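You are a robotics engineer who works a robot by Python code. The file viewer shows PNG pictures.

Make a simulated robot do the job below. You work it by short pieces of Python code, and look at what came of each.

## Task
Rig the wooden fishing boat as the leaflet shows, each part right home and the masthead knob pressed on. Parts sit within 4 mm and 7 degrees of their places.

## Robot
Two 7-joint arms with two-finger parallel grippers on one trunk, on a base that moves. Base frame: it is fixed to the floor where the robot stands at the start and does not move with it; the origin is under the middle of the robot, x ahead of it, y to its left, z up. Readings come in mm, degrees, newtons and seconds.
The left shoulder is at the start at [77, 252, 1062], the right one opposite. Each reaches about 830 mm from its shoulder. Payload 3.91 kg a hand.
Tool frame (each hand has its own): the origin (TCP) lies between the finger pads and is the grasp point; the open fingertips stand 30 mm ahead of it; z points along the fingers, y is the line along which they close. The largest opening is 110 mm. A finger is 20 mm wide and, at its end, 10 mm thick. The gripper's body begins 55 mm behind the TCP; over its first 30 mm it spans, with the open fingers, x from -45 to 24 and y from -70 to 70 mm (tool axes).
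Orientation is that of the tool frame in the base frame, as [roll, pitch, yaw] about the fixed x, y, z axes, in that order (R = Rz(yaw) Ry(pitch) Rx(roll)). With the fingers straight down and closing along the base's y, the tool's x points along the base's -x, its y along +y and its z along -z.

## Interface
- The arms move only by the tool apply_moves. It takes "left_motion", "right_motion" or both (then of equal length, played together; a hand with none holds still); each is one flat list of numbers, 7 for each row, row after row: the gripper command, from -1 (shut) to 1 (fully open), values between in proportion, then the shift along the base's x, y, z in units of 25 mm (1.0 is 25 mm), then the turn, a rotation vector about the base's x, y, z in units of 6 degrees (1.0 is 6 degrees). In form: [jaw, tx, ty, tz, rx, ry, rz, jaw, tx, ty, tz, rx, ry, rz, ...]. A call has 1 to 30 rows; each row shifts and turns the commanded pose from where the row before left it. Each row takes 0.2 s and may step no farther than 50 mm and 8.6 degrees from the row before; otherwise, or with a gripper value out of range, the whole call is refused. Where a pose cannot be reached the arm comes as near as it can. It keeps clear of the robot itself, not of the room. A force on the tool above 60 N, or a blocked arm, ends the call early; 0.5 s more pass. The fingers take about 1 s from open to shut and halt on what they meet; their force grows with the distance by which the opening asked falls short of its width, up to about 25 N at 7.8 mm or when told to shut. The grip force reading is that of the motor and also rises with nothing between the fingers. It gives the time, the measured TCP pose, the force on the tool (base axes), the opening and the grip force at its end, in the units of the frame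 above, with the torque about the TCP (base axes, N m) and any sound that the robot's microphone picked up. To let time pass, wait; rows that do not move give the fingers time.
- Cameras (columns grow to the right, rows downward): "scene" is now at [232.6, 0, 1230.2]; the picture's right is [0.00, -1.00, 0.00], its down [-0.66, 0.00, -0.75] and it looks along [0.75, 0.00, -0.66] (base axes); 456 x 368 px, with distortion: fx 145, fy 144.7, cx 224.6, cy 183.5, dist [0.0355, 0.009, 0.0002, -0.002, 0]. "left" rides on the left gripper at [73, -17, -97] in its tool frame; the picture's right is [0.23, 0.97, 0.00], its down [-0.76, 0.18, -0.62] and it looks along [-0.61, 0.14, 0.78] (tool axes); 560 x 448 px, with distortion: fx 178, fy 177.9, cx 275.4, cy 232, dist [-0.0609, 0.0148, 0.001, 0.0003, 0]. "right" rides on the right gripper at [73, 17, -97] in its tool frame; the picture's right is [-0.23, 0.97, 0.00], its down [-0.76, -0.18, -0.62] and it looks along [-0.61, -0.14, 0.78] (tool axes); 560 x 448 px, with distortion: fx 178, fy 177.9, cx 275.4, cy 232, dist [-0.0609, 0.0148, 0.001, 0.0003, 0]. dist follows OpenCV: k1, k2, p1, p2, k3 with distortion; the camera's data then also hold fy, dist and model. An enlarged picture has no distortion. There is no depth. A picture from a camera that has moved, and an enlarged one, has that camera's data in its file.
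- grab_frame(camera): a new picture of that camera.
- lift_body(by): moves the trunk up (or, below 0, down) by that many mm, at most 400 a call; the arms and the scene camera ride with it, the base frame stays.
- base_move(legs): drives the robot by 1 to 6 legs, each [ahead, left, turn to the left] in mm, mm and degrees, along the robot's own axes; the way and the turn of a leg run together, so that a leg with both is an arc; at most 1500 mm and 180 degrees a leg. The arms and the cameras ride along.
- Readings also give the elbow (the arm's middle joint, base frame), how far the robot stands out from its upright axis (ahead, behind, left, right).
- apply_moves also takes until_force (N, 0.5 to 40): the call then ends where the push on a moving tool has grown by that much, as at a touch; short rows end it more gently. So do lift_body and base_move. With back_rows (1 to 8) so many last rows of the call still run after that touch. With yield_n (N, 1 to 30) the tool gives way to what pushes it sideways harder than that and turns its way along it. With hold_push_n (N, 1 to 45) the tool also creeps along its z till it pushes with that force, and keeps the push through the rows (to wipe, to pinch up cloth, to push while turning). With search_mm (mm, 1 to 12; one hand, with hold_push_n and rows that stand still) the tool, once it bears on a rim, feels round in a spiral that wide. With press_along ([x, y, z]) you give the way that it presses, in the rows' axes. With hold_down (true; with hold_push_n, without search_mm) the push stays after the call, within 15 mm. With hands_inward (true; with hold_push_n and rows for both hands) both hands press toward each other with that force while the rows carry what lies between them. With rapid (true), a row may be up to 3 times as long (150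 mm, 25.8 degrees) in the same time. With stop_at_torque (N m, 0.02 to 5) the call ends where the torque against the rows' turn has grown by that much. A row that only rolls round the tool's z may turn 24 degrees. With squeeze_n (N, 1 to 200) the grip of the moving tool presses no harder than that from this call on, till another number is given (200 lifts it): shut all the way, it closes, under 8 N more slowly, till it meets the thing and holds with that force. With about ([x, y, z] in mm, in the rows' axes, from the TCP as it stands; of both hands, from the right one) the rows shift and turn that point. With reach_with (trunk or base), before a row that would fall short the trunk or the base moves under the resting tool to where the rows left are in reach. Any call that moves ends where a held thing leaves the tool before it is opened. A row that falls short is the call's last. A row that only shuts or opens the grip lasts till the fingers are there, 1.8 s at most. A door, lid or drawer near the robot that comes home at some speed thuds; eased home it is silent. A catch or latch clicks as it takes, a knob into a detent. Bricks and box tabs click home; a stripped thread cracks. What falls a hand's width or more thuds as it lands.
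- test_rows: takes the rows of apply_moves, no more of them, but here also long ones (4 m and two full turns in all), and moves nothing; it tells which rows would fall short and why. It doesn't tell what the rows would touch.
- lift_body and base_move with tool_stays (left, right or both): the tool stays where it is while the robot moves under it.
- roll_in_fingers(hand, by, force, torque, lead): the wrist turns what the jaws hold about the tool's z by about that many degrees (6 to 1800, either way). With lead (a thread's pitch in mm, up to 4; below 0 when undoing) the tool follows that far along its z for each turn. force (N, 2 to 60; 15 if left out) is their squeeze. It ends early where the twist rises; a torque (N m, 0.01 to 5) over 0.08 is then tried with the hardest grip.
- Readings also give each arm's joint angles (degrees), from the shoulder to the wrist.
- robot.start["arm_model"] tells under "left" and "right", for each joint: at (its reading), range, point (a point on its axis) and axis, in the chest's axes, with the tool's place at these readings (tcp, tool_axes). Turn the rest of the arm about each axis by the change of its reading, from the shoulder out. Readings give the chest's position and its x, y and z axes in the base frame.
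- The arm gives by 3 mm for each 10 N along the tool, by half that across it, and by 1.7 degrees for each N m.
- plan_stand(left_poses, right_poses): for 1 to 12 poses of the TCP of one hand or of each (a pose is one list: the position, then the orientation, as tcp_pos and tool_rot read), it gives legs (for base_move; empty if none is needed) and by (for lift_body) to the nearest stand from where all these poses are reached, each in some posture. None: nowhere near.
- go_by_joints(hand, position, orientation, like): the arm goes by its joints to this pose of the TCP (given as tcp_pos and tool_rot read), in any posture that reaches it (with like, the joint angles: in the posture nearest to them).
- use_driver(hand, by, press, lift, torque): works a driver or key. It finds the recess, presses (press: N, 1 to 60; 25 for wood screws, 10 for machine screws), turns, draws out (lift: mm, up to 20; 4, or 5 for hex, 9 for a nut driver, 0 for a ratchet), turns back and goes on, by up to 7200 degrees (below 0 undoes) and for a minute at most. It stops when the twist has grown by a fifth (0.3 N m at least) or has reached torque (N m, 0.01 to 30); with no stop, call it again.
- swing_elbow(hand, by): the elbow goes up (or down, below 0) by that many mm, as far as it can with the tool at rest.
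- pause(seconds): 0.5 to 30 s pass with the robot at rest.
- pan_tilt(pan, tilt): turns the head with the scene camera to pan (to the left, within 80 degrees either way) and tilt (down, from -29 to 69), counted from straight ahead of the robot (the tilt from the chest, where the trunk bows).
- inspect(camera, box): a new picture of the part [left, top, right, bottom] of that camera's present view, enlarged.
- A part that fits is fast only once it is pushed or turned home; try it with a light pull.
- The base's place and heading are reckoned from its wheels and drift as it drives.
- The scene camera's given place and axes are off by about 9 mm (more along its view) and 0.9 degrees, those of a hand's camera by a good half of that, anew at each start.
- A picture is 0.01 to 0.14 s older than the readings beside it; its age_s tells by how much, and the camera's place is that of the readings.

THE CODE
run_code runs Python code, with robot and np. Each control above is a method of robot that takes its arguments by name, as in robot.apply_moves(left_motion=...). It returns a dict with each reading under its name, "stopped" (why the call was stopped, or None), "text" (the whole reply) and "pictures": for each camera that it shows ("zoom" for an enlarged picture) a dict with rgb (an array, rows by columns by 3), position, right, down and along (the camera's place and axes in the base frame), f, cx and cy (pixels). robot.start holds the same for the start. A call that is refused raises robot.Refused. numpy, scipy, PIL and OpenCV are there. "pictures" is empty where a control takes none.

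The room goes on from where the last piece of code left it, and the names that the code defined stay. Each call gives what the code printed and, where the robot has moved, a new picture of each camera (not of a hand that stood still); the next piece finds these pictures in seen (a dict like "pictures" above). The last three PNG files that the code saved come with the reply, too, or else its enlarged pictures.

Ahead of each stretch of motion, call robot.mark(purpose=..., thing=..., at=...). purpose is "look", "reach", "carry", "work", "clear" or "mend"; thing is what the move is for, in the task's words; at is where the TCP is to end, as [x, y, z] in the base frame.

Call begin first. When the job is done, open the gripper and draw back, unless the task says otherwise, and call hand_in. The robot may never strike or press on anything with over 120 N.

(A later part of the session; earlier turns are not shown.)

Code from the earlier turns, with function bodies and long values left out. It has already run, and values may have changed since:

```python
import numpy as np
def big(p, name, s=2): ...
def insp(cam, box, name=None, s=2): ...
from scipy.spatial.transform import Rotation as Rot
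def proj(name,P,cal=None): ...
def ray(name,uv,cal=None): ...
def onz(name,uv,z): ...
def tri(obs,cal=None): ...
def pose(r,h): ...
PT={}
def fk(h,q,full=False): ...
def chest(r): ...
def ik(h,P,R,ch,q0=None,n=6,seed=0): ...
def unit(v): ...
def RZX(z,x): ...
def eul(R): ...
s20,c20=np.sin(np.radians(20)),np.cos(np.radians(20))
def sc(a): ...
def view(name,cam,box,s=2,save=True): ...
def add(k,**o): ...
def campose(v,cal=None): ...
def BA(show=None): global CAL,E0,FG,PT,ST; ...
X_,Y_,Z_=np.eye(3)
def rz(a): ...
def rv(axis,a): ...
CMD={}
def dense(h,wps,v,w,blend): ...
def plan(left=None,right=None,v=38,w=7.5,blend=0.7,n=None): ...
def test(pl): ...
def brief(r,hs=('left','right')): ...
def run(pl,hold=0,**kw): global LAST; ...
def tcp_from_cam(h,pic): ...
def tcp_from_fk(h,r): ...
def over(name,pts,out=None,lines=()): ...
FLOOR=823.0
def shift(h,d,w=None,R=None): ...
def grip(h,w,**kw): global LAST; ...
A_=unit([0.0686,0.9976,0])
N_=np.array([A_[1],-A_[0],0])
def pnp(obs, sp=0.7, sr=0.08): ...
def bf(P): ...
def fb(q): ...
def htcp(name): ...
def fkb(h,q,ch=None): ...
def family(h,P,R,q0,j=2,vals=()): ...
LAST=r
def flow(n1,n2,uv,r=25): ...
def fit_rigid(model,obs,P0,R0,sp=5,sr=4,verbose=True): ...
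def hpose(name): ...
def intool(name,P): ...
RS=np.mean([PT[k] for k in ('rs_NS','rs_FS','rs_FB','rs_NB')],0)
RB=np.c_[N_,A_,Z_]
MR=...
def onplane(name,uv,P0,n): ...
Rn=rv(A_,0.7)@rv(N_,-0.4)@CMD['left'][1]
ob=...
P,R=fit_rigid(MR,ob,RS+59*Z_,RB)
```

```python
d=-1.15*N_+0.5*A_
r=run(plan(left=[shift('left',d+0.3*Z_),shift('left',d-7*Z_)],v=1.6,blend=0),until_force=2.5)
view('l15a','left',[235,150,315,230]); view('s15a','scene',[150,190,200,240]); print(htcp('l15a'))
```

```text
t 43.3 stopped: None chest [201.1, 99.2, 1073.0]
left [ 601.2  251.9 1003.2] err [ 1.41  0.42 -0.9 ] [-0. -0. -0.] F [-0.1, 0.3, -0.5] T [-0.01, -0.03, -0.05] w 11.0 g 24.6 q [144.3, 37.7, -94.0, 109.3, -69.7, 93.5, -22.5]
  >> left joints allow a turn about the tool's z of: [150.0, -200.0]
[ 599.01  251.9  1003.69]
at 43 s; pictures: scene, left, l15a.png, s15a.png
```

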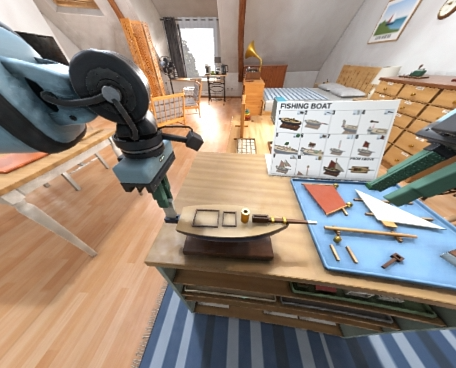

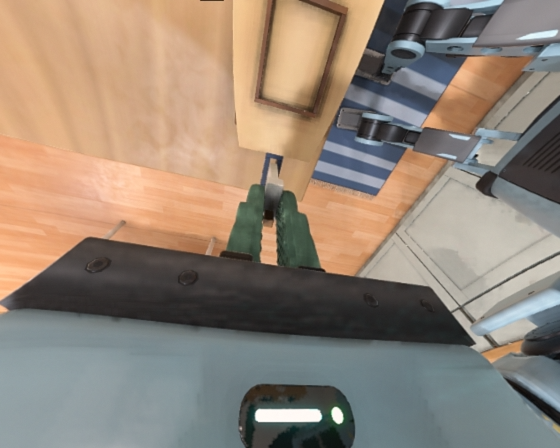

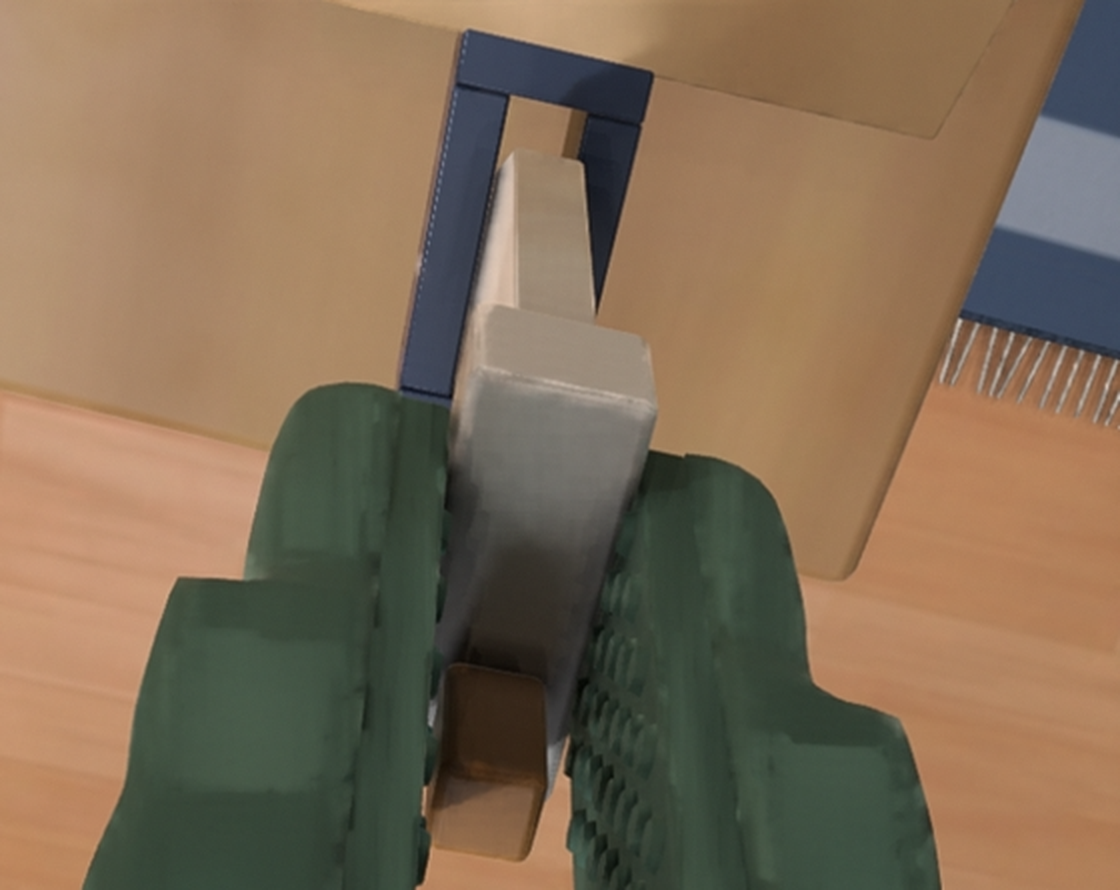

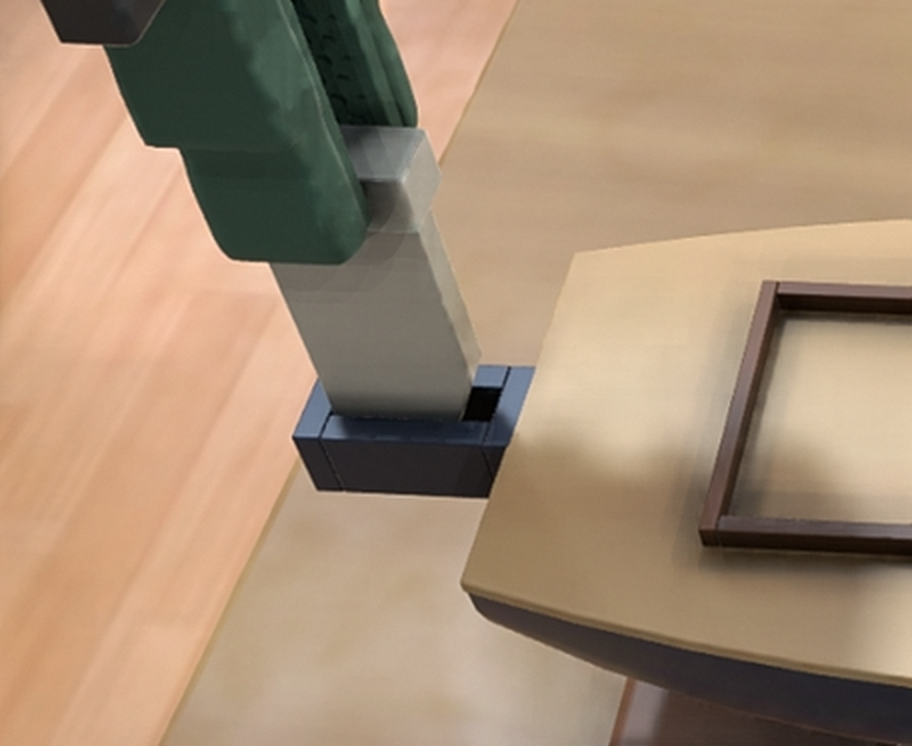

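```python
r=run(plan(left=[shift('left',-53*Z_)],v=5,blend=0),until_force=3)
view('l16a','left',[235,150,315,230]); view('s16a','scene',[150,190,200,240]); print(htcp('l16a'))
```

```text
t 46.6 stopped: stopped in row 13 (left hand): the force on the tool changed by as much as was asked; the commanded pose now lies on the row's line, as far along as the tool got chest [201.0, 99.2, 1073.0]
left [599.4 250.7 954.1] err [0. 0. 0.] [0. 0. 0.] F [0.0, 0.5, 0.7] T [-0.02, -0.01, -0.02] w 11.0 g 25.1 q [139.2, 38.5, -96.2, 112.4, -75.4, 89.3, -21.1]
  >> left joints allow a turn about the tool's z of: [150.0, -200.0]
  >> stopped in row 13 (left hand): the force on the tool changed by as much as was asked; the commanded pose now lies on the row's line, as far along as the tool got
[599.91 251.1  952.29]
at 47 s; pictures: scene, left, l16a.png, s16a.png
```

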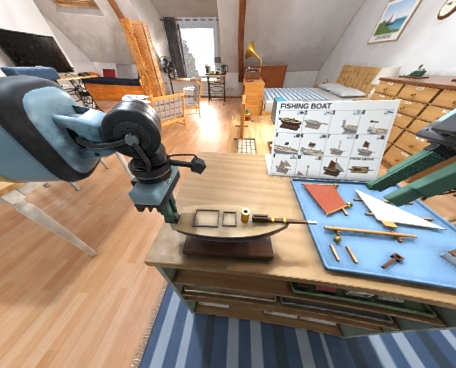

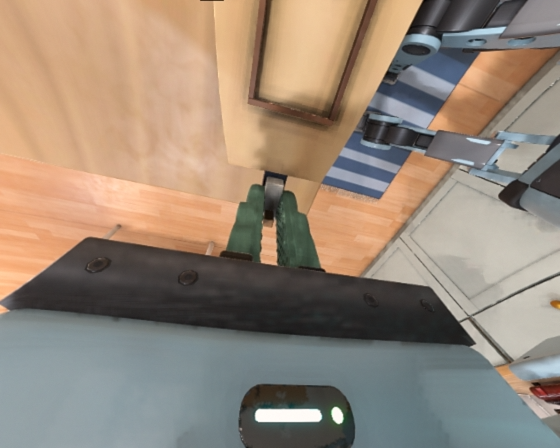

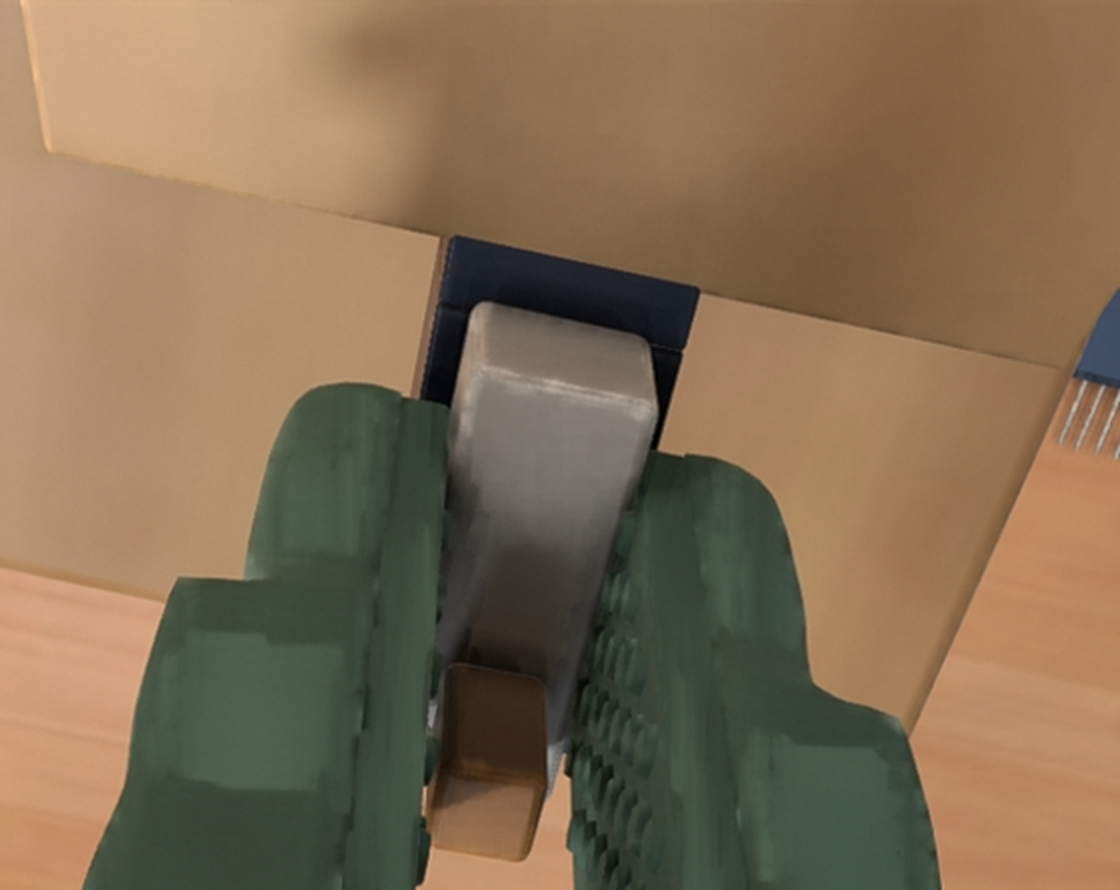

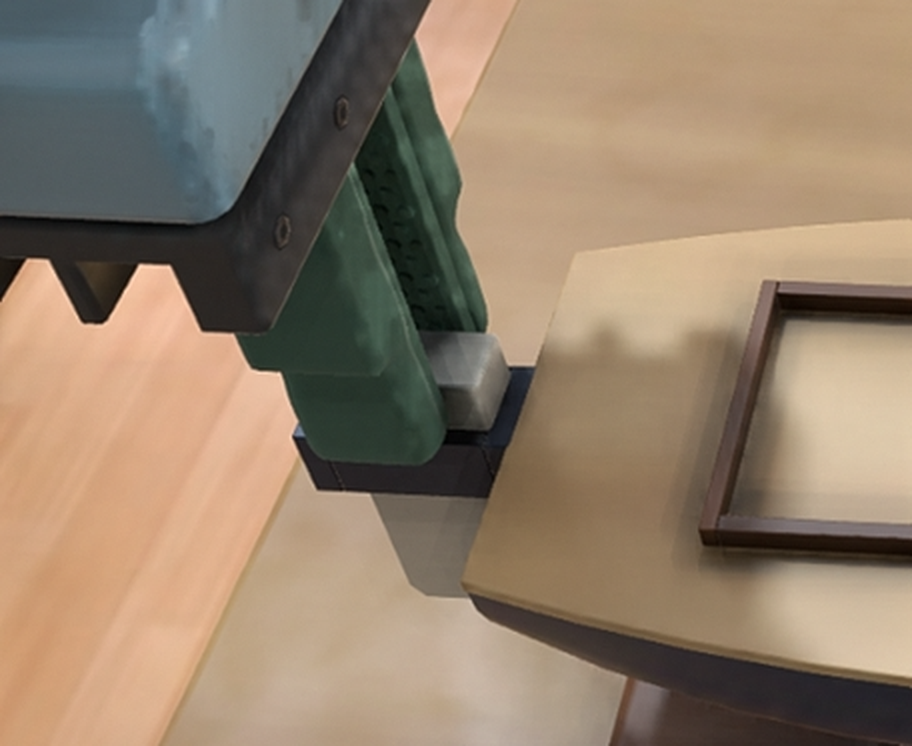

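```python
robot.mark(purpose='clear',thing='rudder',at=[605,375,1015])
grip('left',26)
R_Lm=RZX(-c20*A_-s20*Z_,Z_); p=CMD['left'][0]
pl=plan(left=[(p+[0,0,38],None,34),(p+[2,70,75],rv(N_,-30)@CMD['left'][1],60),([605,375,1015],R_Lm,70)],w=8); t_=test(pl)
if 'every row' in t_['text']: r=run(pl)
TC=np.mean([PT[k] for k in ('til_A','til_B','til_C','til_D')],0); h_t=unit(((PT['til_C']+PT['til_D'])-(PT['til_A']+PT['til_B']))*[1,1,0]); h2=unit((PT['til_end']-TC)*[1,1,0]); print(TC,h_t,h2)
h_t=unit(h_t+2*h2); R_t=RZX(-Z_,h_t); G_t=np.r_[TC[:2],FLOOR+1.5+30]
q0=np.array(LAST['right_joint angles'])
for j3 in (-60,-80,-100):
    q1=family('right',G_t+[0,0,28],R_t,np.array([101,84,-71,124,87,-90,105.]),vals=[j3])[0]
    print([fkb('right',q0+(q1-q0)*u)[0].round(0).tolist() for u in np.linspace(0,1,7)])
```

```text
t 47.1 stopped: None chest [201.1, 99.2, 1073.0]
left [599.4 250.7 954. ] err [ 0.   0.  -0.1] [ 0.1  -0.01 -0.  ] F [-0.5, -0.5, -0.4] T [0.01, 0.03, -0.03] w 26.0 g 0.1 q [139.2, 38.5, -96.2, 112.5, -75.4, 89.3, -21.1]
  >> left joints allow a turn about the tool's z of: [150.0, -200.0]
{'left': 12} every row is in reach
t 50.2 stopped: None chest [201.0, 99.1, 1073.2]
left [ 606.8  376.  1014.9] err [ 1.8  1.  -0.1] [-0.12 -0.26  0.29] F [0.4, 0.4, -0.2] T [0.03, 0.0, -0.03] w 70.0 g 0.1 q [113.8, 74.8, -77.1, 102.2, -24.5, 70.1, -76.9]
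  >> left joints allow a turn about the tool's z of: [100.0, -260.0]
[ 541.63 -317.73  831.99] [-0.42  0.91 -0.  ] [-0.42  0.91 -0.  ]
0.0 [ 96.  84. -60. 122.  90. -94. 103.] elbow [ 281. -481. 1049.]
[[551.0, -159.0, 1074.0], [556.0, -218.0, 1050.0], [550.0, -276.0, 1023.0], [539.0, -317.0, 988.0], [533.0, -334.0, 948.0], [534.0, -330.0, 910.0], [542.0, -318.0, 883.0]]
0.0 [115.  85. -80. 122.  91. -92. 103.] elbow [ 280. -481. 1060.]
[[551.0, -159.0, 1074.0], [555.0, -220.0, 1051.0], [548.0, -281.0, 1023.0], [537.0, -321.0, 986.0], [532.0, -334.0, 945.0], [535.0, -327.0, 908.0], [542.0, -318.0, 883.0]]
0.0 [ 133.   85. -100.  122.   92.  -90.  103.] elbow [ 280. -481. 1069.]
[[551.0, -159.0, 1074.0], [555.0, -223.0, 1051.0], [546.0, -286.0, 1023.0], [535.0, -324.0, 984.0], [531.0, -332.0, 940.0], [536.0, -323.0, 904.0], [542.0, -318.0, 883.0]]
at 50 s; pictures: scene, left
```

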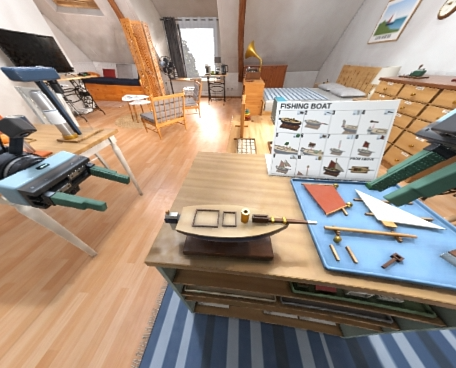

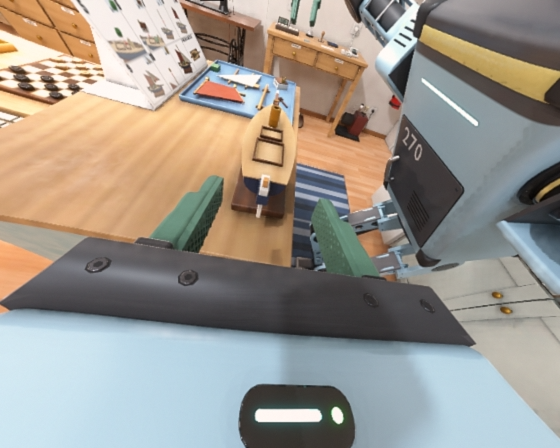

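```python
robot.mark(purpose='reach',thing='tiller',at=G_t.round(1).tolist())
Tt=G_t+[0,0,62]
r=robot.go_by_joints(hand='right',position=Tt.tolist(),orientation=eul(R_t).tolist(),like=[128,85,-92,122,95,-95,103]); LAST=r; CMD['right']=[Tt.copy(),R_t,30.8]; brief(r,['right'])
view('r17a','right',[215,140,335,260],save=False); over('r17a',['til_A','til_B','til_C','til_D','til_hole','til_end','knob_ball']); view('s17a','scene',[372,238,422,278]); view('l17a','left',[235,150,295,225]); print(htcp('r17a'))
```

```text
t 56.9 stopped: None chest [199.3, 98.7, 1076.1]
right [ 542.  -316.6  915.4] err [ 0.37  1.13 -1.1 ] [-0.05 -0.13  0.19] F [-0.1, -0.3, 0.1] T [0.0, 0.02, 0.01] w 30.8 g 0.1 q [107.4, 83.8, -66.7, 121.5, 93.2, -98.1, 102.7]
[ 541.37 -319.13  917.  ]
at 57 s; pictures: scene, right, r17a.png, s17a.png, l17a.png
```

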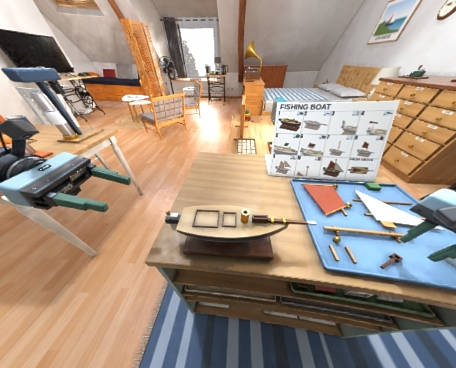

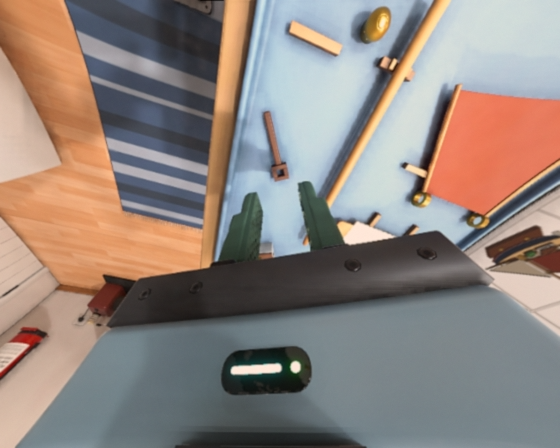

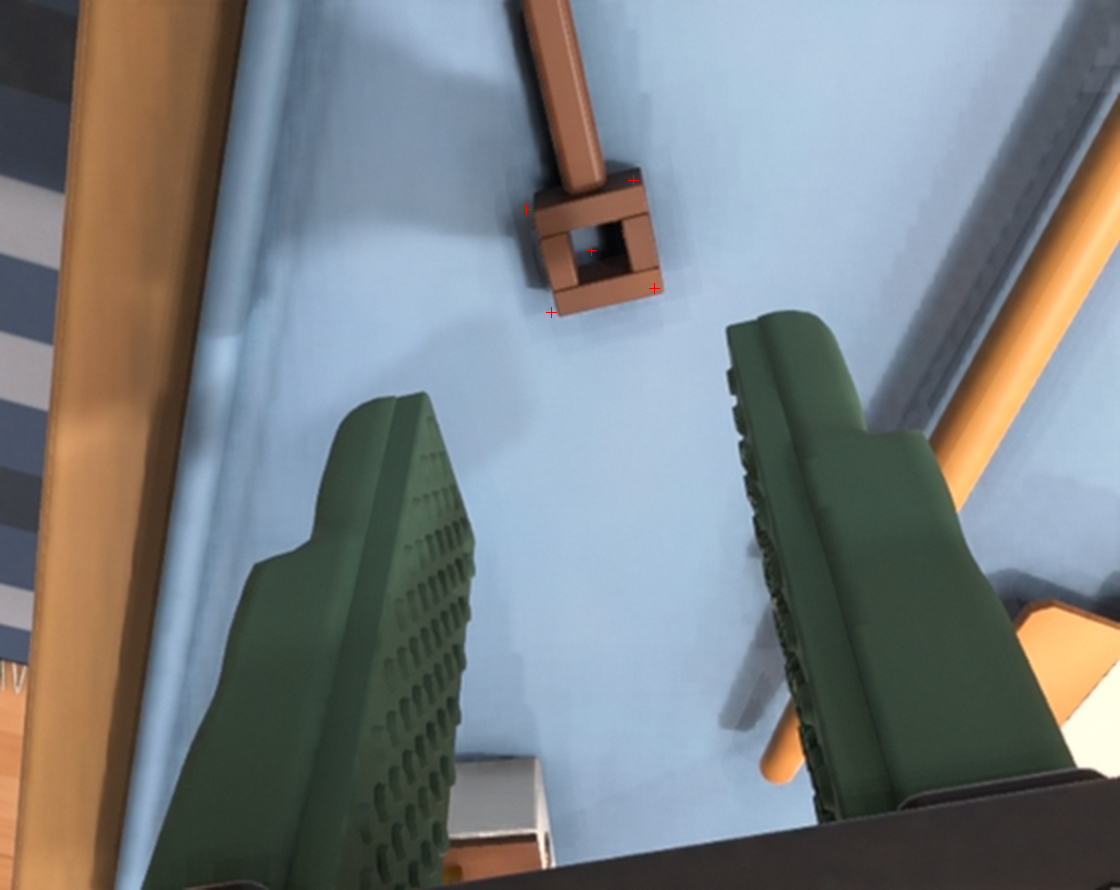

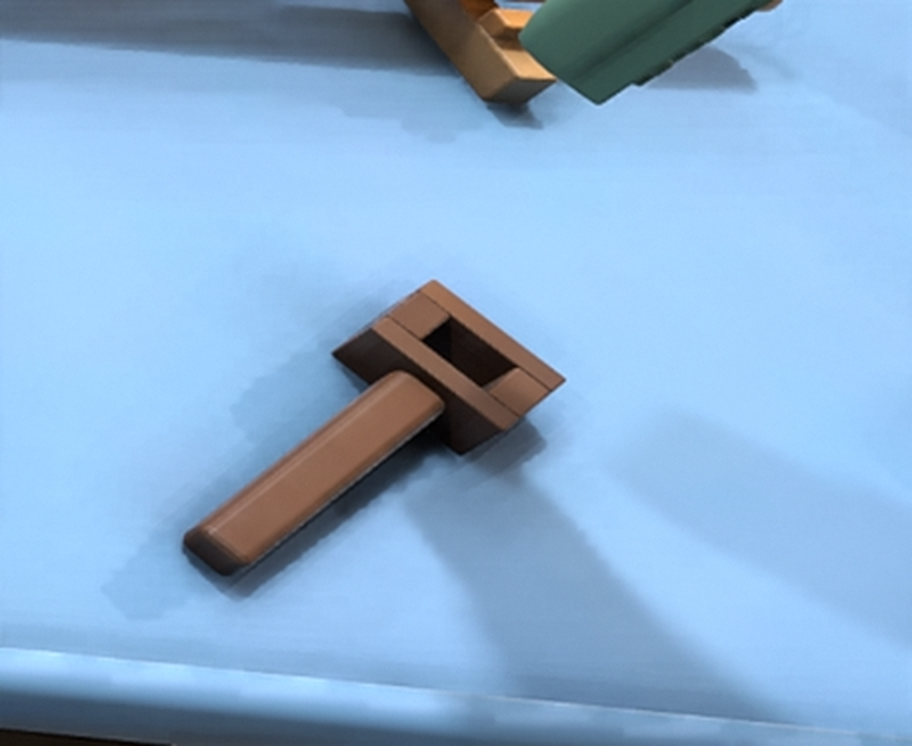

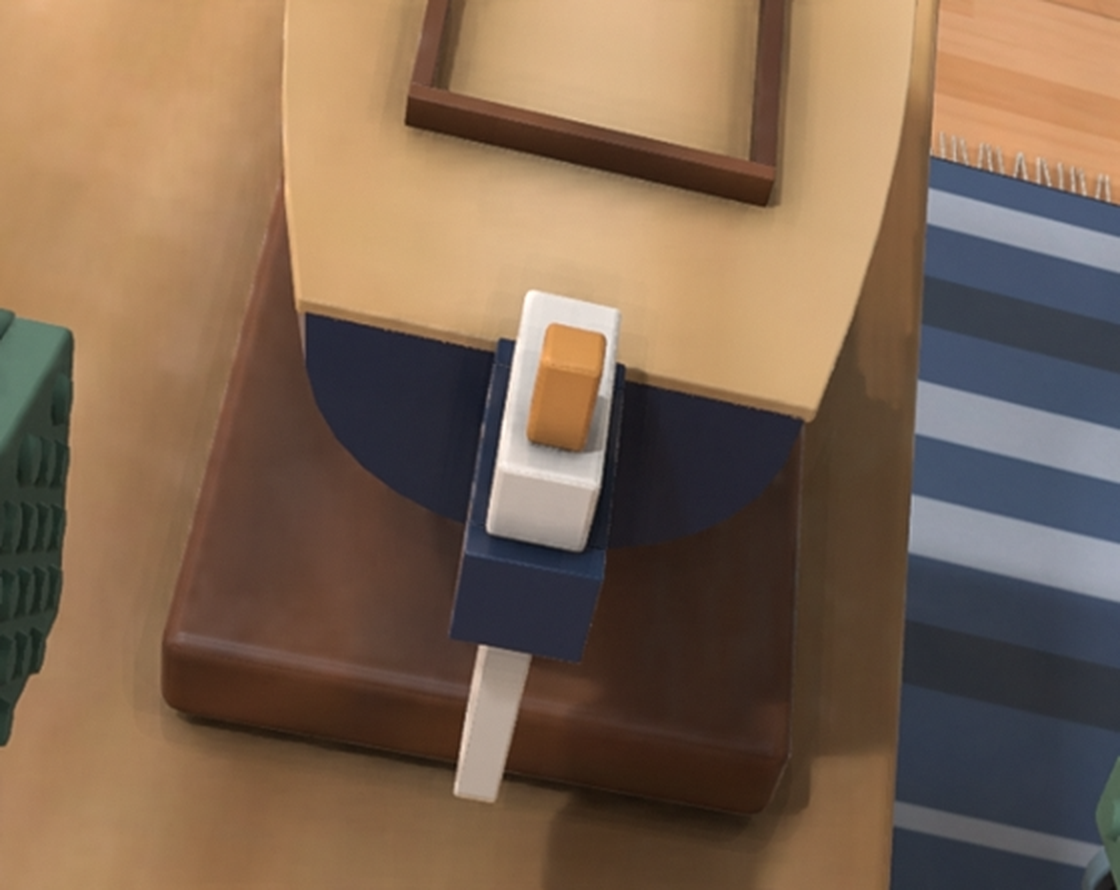

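```python
view('r17b','right',[240,105,320,190]); view('s17b','scene',[152,196,198,236])
```

```text
at 57 s; pictures: r17b.png, s17b.png
```

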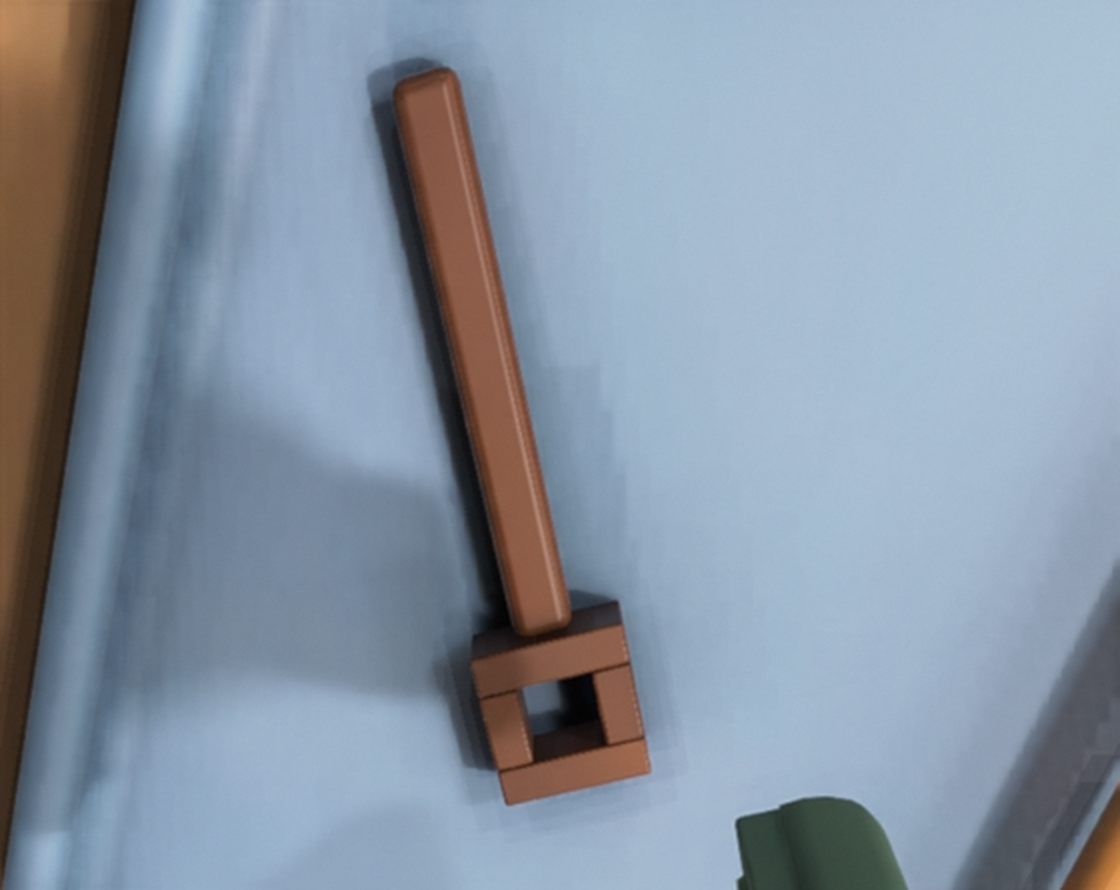

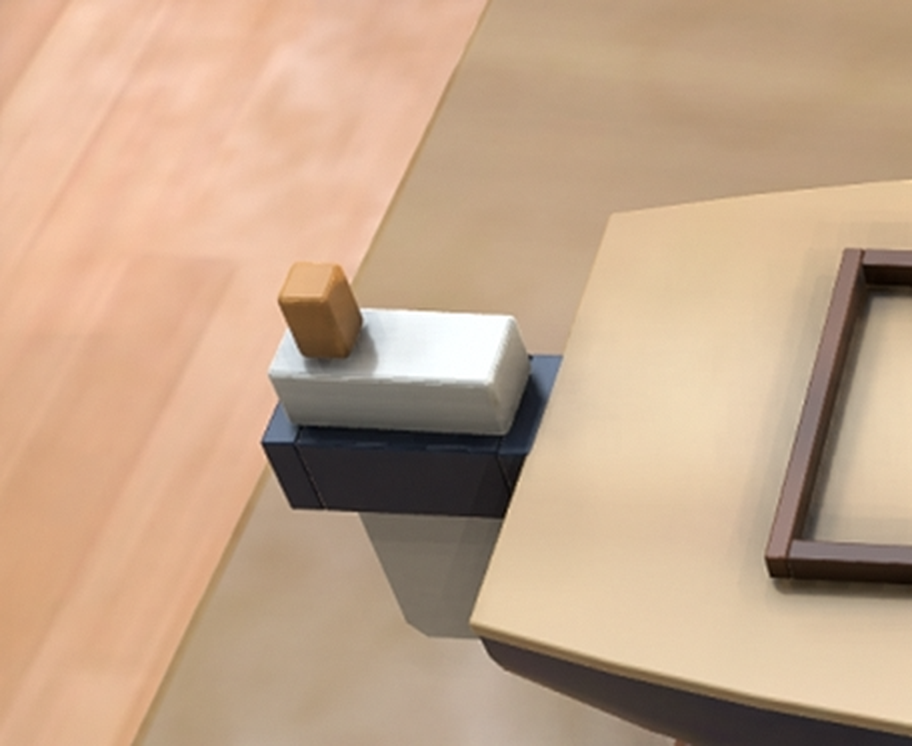

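```python
pnp({'r17b':{'til_C':(471,661),'til_D':(623,624),'til_A':(650,771),'til_B':(506,805)}},sp=1.2,sr=.1)
pnp({'s17a':{'til_A':(434,280),'til_B':(566,380),'til_C':(506,432),'til_D':(372,327)},'s17b':{'rud_NS':(261,442),'stern_F':(611,214),'stern_N':(471,624),'cab_FS':(844,249),'cab_NS':(765,558)}},sp=1.2,sr=.15)
pnp({'l17a':{'cab_FS':(406,96),'cab_NS':(774,180),'stern_F':(297,297),'stern_N':(817,408),'rud_FS':(463,554),'rud_NS':(604,581)}},sp=1.2,sr=.1)
print('root',tri({'r17b':(541,626),'s17a':(421,389)}),'end',tri({'r17b':(425,84),'s17a':(223,545)}))
print('root0',tri({'r1c':(417,360),'s1c':(573,482),'l1c':(468,261)}),'end0',tri({'r1c':(574,236),'s1c':(467,551),'l1c':(622,216)}))
PEG,e=tri({'l17a':(574,346),'s17b':(312,282)}); print('peg top',bf(PEG),e)
print('collar aft near',bf(tri({'l17a':(603,480),'s17b':(270,372)})[0]),'fwd near',bf(tri({'l17a':(620,308),'s17b':(492,383)})[0]))
for uv in [(521,687),(592,671),(607,744),(534,763)]: print(onz('r17b',uv,832))
print(htcp('r17b'))
```

```text
pnp ('right', (np.float64(525.7), np.float64(-245.7), np.float64(1013.9))) [-1.05 -0.21 -1.18  0.    0.02  0.  ] max res 1.4
pnp ('scene', (np.float64(372.1), np.float64(100.3), np.float64(1233.5))) [ 0.48 -0.78 -0.69  0.03 -0.03 -0.1 ] max res 2.5
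pnp ('left', (np.float64(626.8), np.float64(439.6), np.float64(1114.5))) [ 0.2  -2.94 -0.6   0.03 -0.02 -0.07] max res 2.7
root (array([ 537.87, -309.92,  829.34]), array([0.16, 0.16])) end (array([ 518.44, -267.74,  827.96]), array([0.14, 0.14]))
root0 (array([ 537.2 , -308.55,  830.84]), array([0.56, 0.29, 0.32])) end0 (array([ 519.11, -268.52,  827.6 ]), array([0.75, 0.71, 0.24]))
peg top [  0.14 190.35  24.84] [0.15 0.15]
collar aft near [ -5.88 197.24  12.77] fwd near [ -5.46 167.32  12.01]
[ 536.82 -315.55  832.  ]
[ 543.54 -312.49  832.  ]
[ 546.82 -319.53  832.  ]
[ 539.8  -323.07  832.  ]
[ 540.32 -319.33  915.82]
at 57 s; pictures: none, as the robot has not moved
```

```python
R_t2=rv(np.cross(Z_,h_t),2.2)@R_t; print(R_t2[:,0])
d=np.array([1.1,1.2,-61.2])+0.9*h_t
r=run(plan(right=[shift('right',d+[0,0,12],26,R_t2)],v=20))
r=run(plan(right=[shift('right',[0,0,-12],26)],v=6),until_force=4)
if not r['stopped']: r=grip('right',0)
view('r18a','right',[230,110,330,240]); print(htcp('r18a'))
```

```text
[-0.42  0.91 -0.04]
t 58.4 stopped: None chest [199.3, 98.7, 1076.1]
right [ 543.3 -314.6  868.1] err [0.94 1.12 0.8 ] [-0.05 -0.13  0.19] F [0.0, 0.4, -0.6] T [-0.02, 0.02, 0.0] w 25.4 g 0.1 q [101.6, 83.9, -69.8, 123.4, 85.9, -91.4, 104.3]
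  >> right joints allow a turn about the tool's z of: [60.0, -270.0]
t 59.7 stopped: None chest [199.2, 98.7, 1076.1]
right [ 541.9 -316.2  855.6] err [-0.46 -0.48  0.3 ] [-0.05 -0.13  0.19] F [0.5, -0.1, 0.6] T [-0.03, 0.02, 0.0] w 25.4 g 0.3 q [100.1, 83.9, -70.5, 123.2, 84.5, -89.6, 104.1]
  >> right joints allow a turn about the tool's z of: [60.0, -270.0]
t 60.2 stopped: None chest [199.4, 98.7, 1076.0]
right [ 541.9 -316.1  855.6] err [-0.46 -0.38  0.3 ] [-0.05 -0.13  0.19] F [0.4, -0.4, -0.1] T [-0.01, 0.0, 0.01] w 15.0 g 25.2 q [100.1, 83.9, -70.5, 123.2, 84.5, -89.6, 104.1]
  >> right joints allow a turn about the tool's z of: [60.0, -270.0]
[ 540.72 -316.15  854.68]
at 60 s; pictures: scene, right, r18a.png
```

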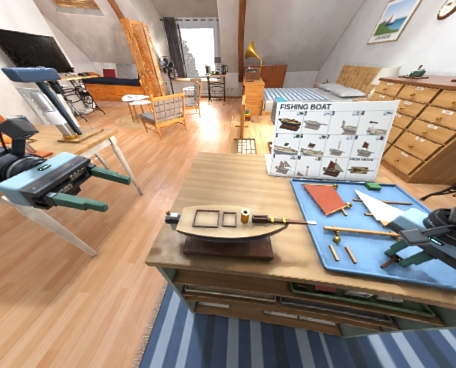

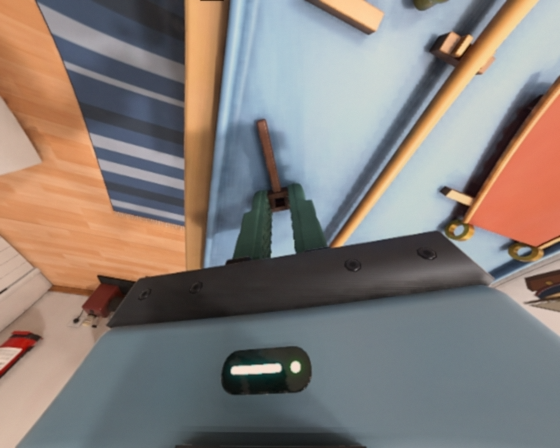

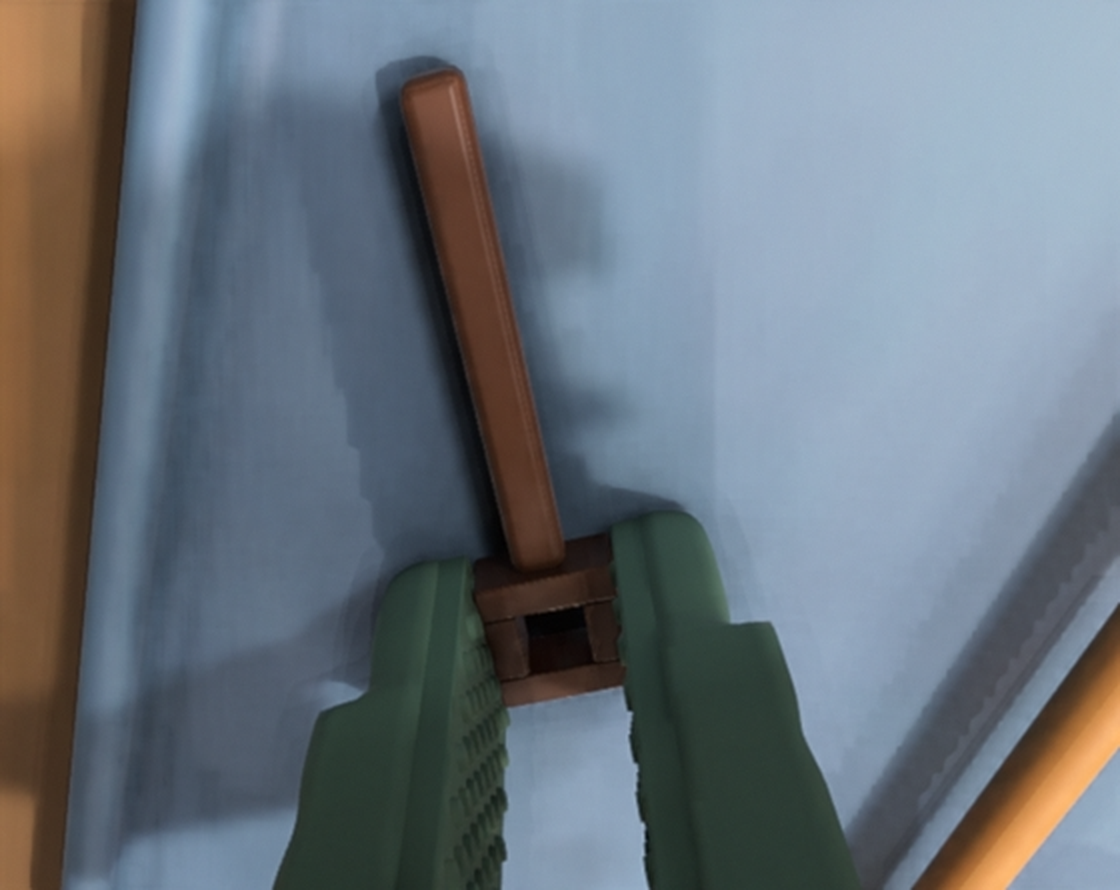

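```python
R_tp=RZX(-Z_,-A_); T=PEG+[0.4,0.8,0]+(4+31.7)*Z_; p=CMD['right'][0]
pl=plan(right=[(p+[0,0,45],rz(5)@R_t2),((545,-190,1010),rz(50)@R_t),((585,60,1030),rz(115)@R_t),(T+[0,-5,22],R_tp),(T,R_tp)],v=42,w=8); t_=test(pl)
if 'every row' in t_['text']:
    robot.mark(purpose='carry',thing='tiller',at=T.round(1).tolist())
    r=run(pl)
    view('r19a','right',[245,160,315,230]); view('s19a','scene',[152,190,198,230]); view('l19a','left',[240,140,295,200]); print(htcp('r19a'))
```

```text
{'right': 22} right hand would fall short: row 21, 22 (row 21: the arm would meet the robot's body; short by 9.0 mm and 1.0 degrees; the last pose is in reach with the trunk moved by 50.0 mm; with reach_with the robot looks for a place from which the rows are in reach)
at 60 s; pictures: scene
```

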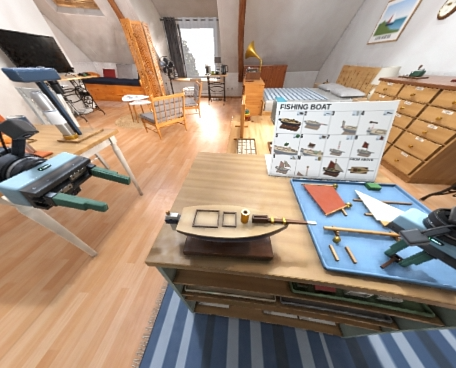

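```python
def tw(**k):
    pl=plan(**k,v=45,w=8.5); r=robot.test_rows(**{h+'_motion':d[0].ravel().tolist() for h,d in pl.items()}); print(r['text'][:330]); 
base=[(p+[0,0,45],rz(5)@R_t2),((545,-190,1010),rz(50)@R_t),((585,60,1030),rz(115)@R_t),(T+[0,-5,22],R_tp)]
tw(right=base+[(T-[0,0,17],R_tp)],left=[shift('left',[0,100,0])])
tw(right=base+[(T-[0,0,17],R_tp)])
tw(right=base[:3]+[(T-[0,25,-22],R_tp),(T-[0,25,17],R_tp)])
tw(right=base[:3]+[(T-[0,50,-22],R_tp),(T-[0,50,17],R_tp)])
```

```text
right hand would fall short: row 21 (row 21: the arm would meet the robot's body; short by 17.0 mm and 1.0 degrees; the last pose is in reach with the trunk moved by 50.0 mm; with reach_with the robot looks for a place from which the rows are in reach)
right hand would fall short: row 21 (row 21: the arm would meet the robot's body; short by 17.0 mm and 1.0 degrees; the last pose is in reach with the trunk moved by 50.0 mm; with reach_with the robot looks for a place from which the rows are in reach)
every row is in reach
every row is in reach
at 60 s; pictures: scene
```

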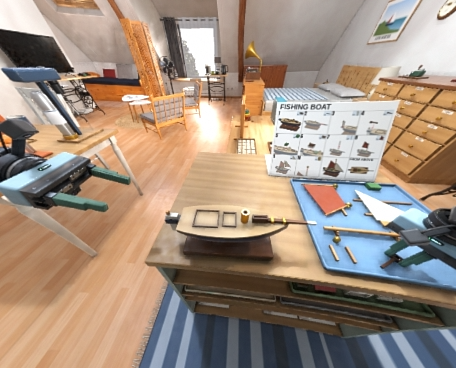

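```python
robot.mark(purpose='carry',thing='tiller',at=T.round(1).tolist())
r=robot.lift_body(by=60); LAST=r
for h in ('left','right'): CMD[h][0]=CMD[h][0]+[0,0,60]
brief(r); print(r['chest axes'],r['trunk travel left (down, up)'])
p=CMD['right'][0]
base=[((545,-190,1010),rz(50)@R_t),((585,60,1030),rz(115)@R_t),(T+[0,-5,22],R_tp)]
tw(right=base+[(T-[0,-4,20],R_tp)])
```

```text
t 61.5 stopped: None chest [190.2, 99.8, 1130.3]
left [ 606.2  375.6 1073.5] err [ 1.2  0.6 -1.5] [-0.01 -0.14  0.21] F [-0.3, 0.0, 0.7] T [0.02, -0.03, 0.0] w 70.0 g 0.1 q [78.1, 65.5, -34.7, 100.1, -39.3, 78.5, -64.0]
right [ 541.2 -314.9  914.2] err [-1.16  0.82 -1.1 ] [-0.    0.    0.19] F [0.5, -0.2, -0.4] T [-0.03, 0.01, 0.0] w 15.0 g 25.0 q [67.8, 78.8, -37.9, 121.5, 81.7, -96.8, 103.0]
[[0.8818, 0.0026, -0.4715], [-0.0029, 1.0, 0.0], [0.4715, 0.0014, 0.8818]] [-388.0, 126.0]
every row is in reach
at 62 s; pictures: scene, right, left
```

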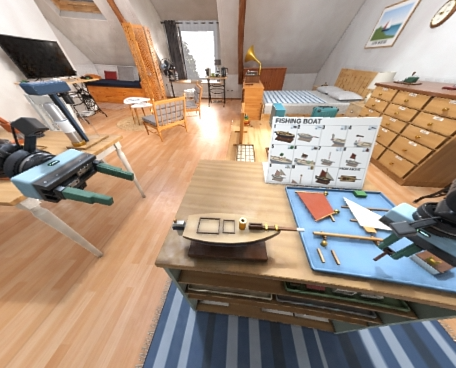

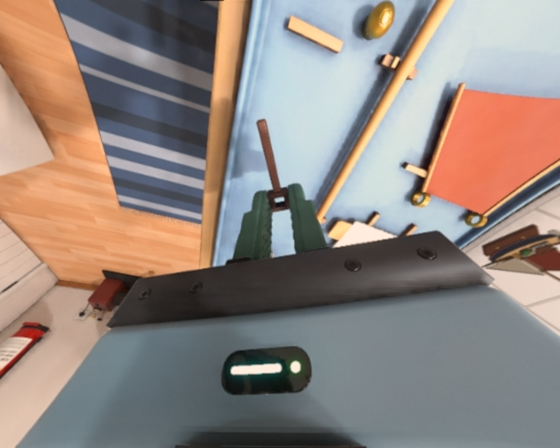

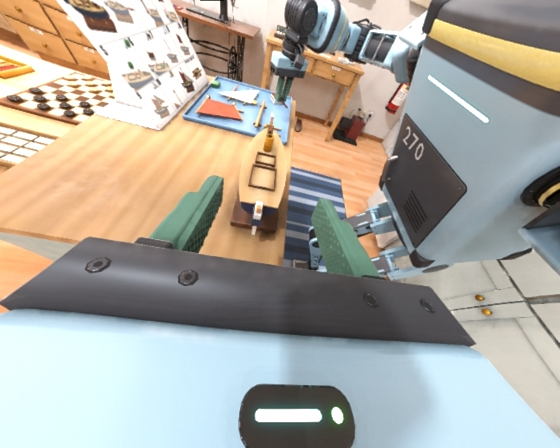

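```python
pl=plan(right=base+[(T,R_tp)],v=42,w=8)
r=run(pl)
view('r19a','right',[245,160,315,230]); view('s19a','scene',[155,196,201,236]); view('l19a','left',[232,170,287,230]); print(htcp('r19a'))
```

```text
t 66.4 stopped: None chest [190.2, 100.0, 1130.0]
right [602.4 257.4 979.7] err [ 0.98  0.74 -0.24] [ 0.09 -0.11 -0.07] F [-1.1, 0.3, 0.4] T [-0.04, -0.02, 0.01] w 15.0 g 24.6 q [120.6, -14.3, -83.9, 66.3, 89.9, -96.0, -5.2]
  >> right joints allow a turn about the tool's z of: [170.0, -160.0]
[599.63 255.29 980.36]
at 66 s; pictures: scene, right, r19a.png, s19a.png, l19a.png
```

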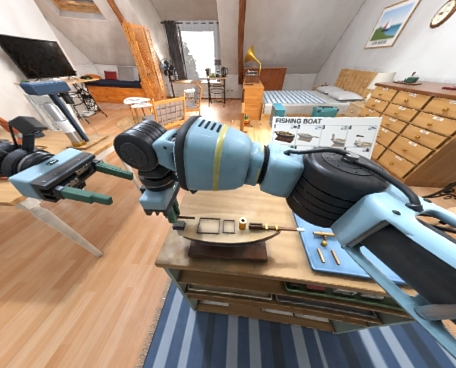

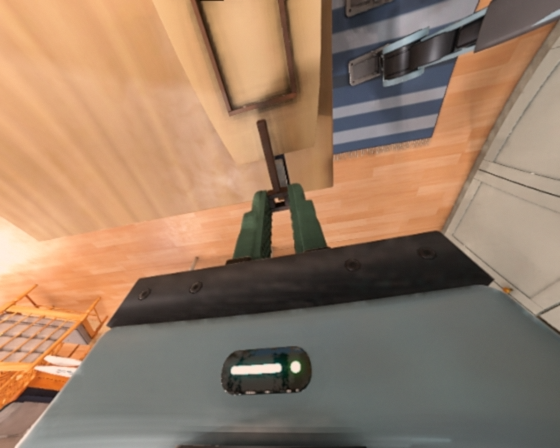

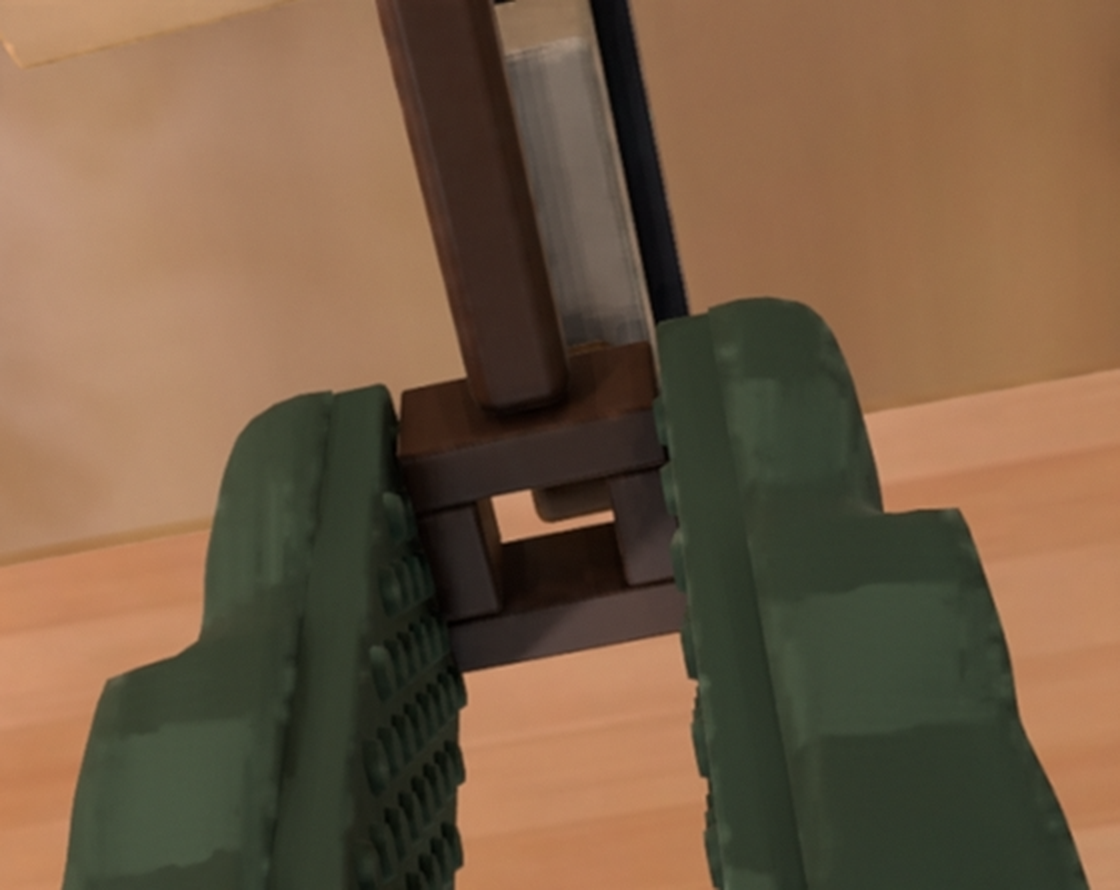

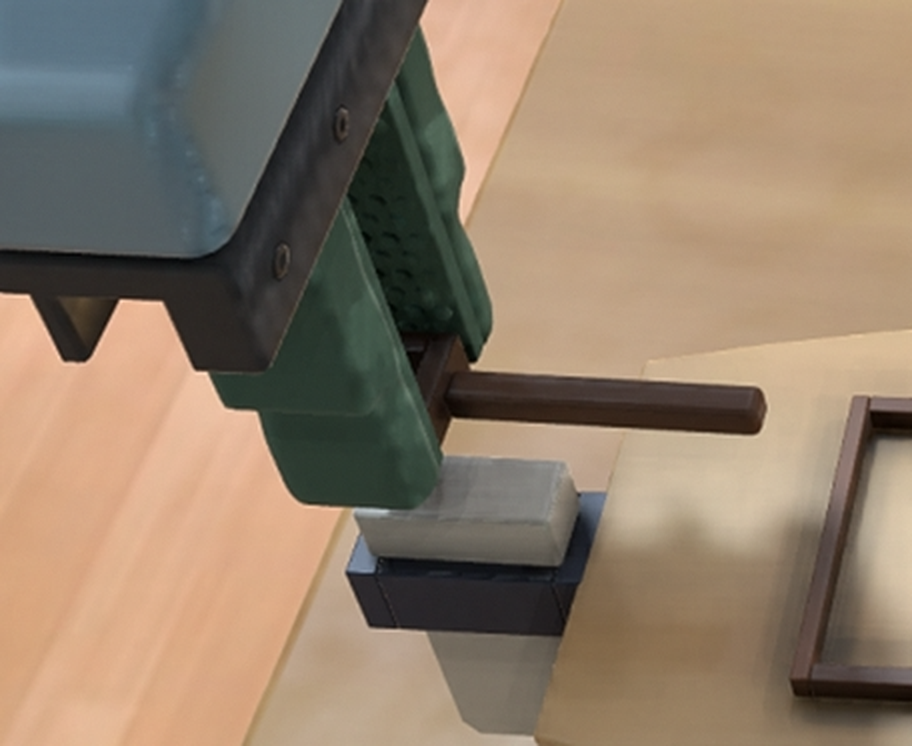

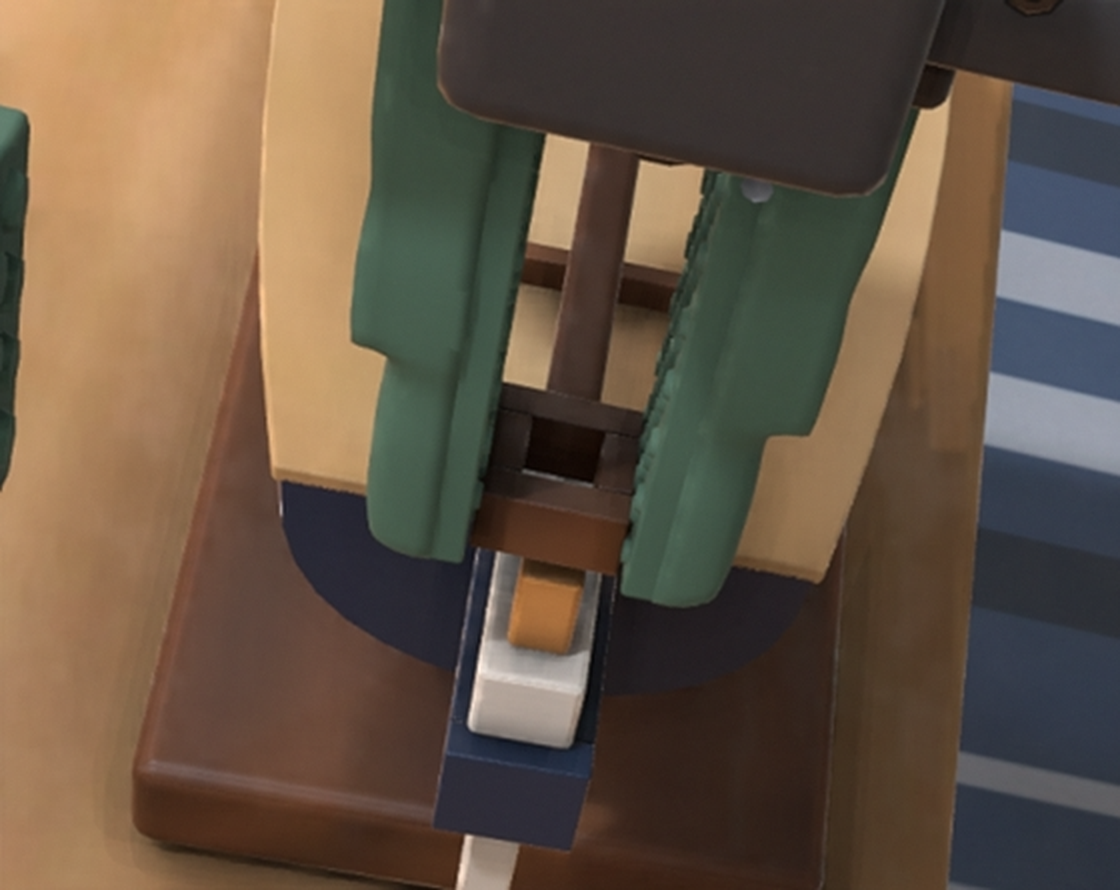

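```python
view('r19b','right',[215,90,345,230],save=True)
pnp({'l19a':{'stern_F':(274,470),'stern_N':(826,574),'rud_FS':(446,752),'rud_NS':(591,780)}},sp=1.5,sr=.1)
pnp({'s19a':{'rud_NS':(346,572),'stern_F':(646,361),'cab_FS':(854,396),'cab_NS':(791,680)}},sp=1.2,sr=.15)
```

```text
pnp ('left', (np.float64(625.4), np.float64(440.1), np.float64(1176.0))) [ 0.69 -2.41 -0.45 -0.02 -0.02  0.  ] max res 1.5
pnp ('scene', (np.float64(354.7), np.float64(100.4), np.float64(1292.9))) [ 0.8  -0.34 -0.72 -0.03 -0.   -0.1 ] max res 1.1
at 66 s; pictures: r19b.png
```

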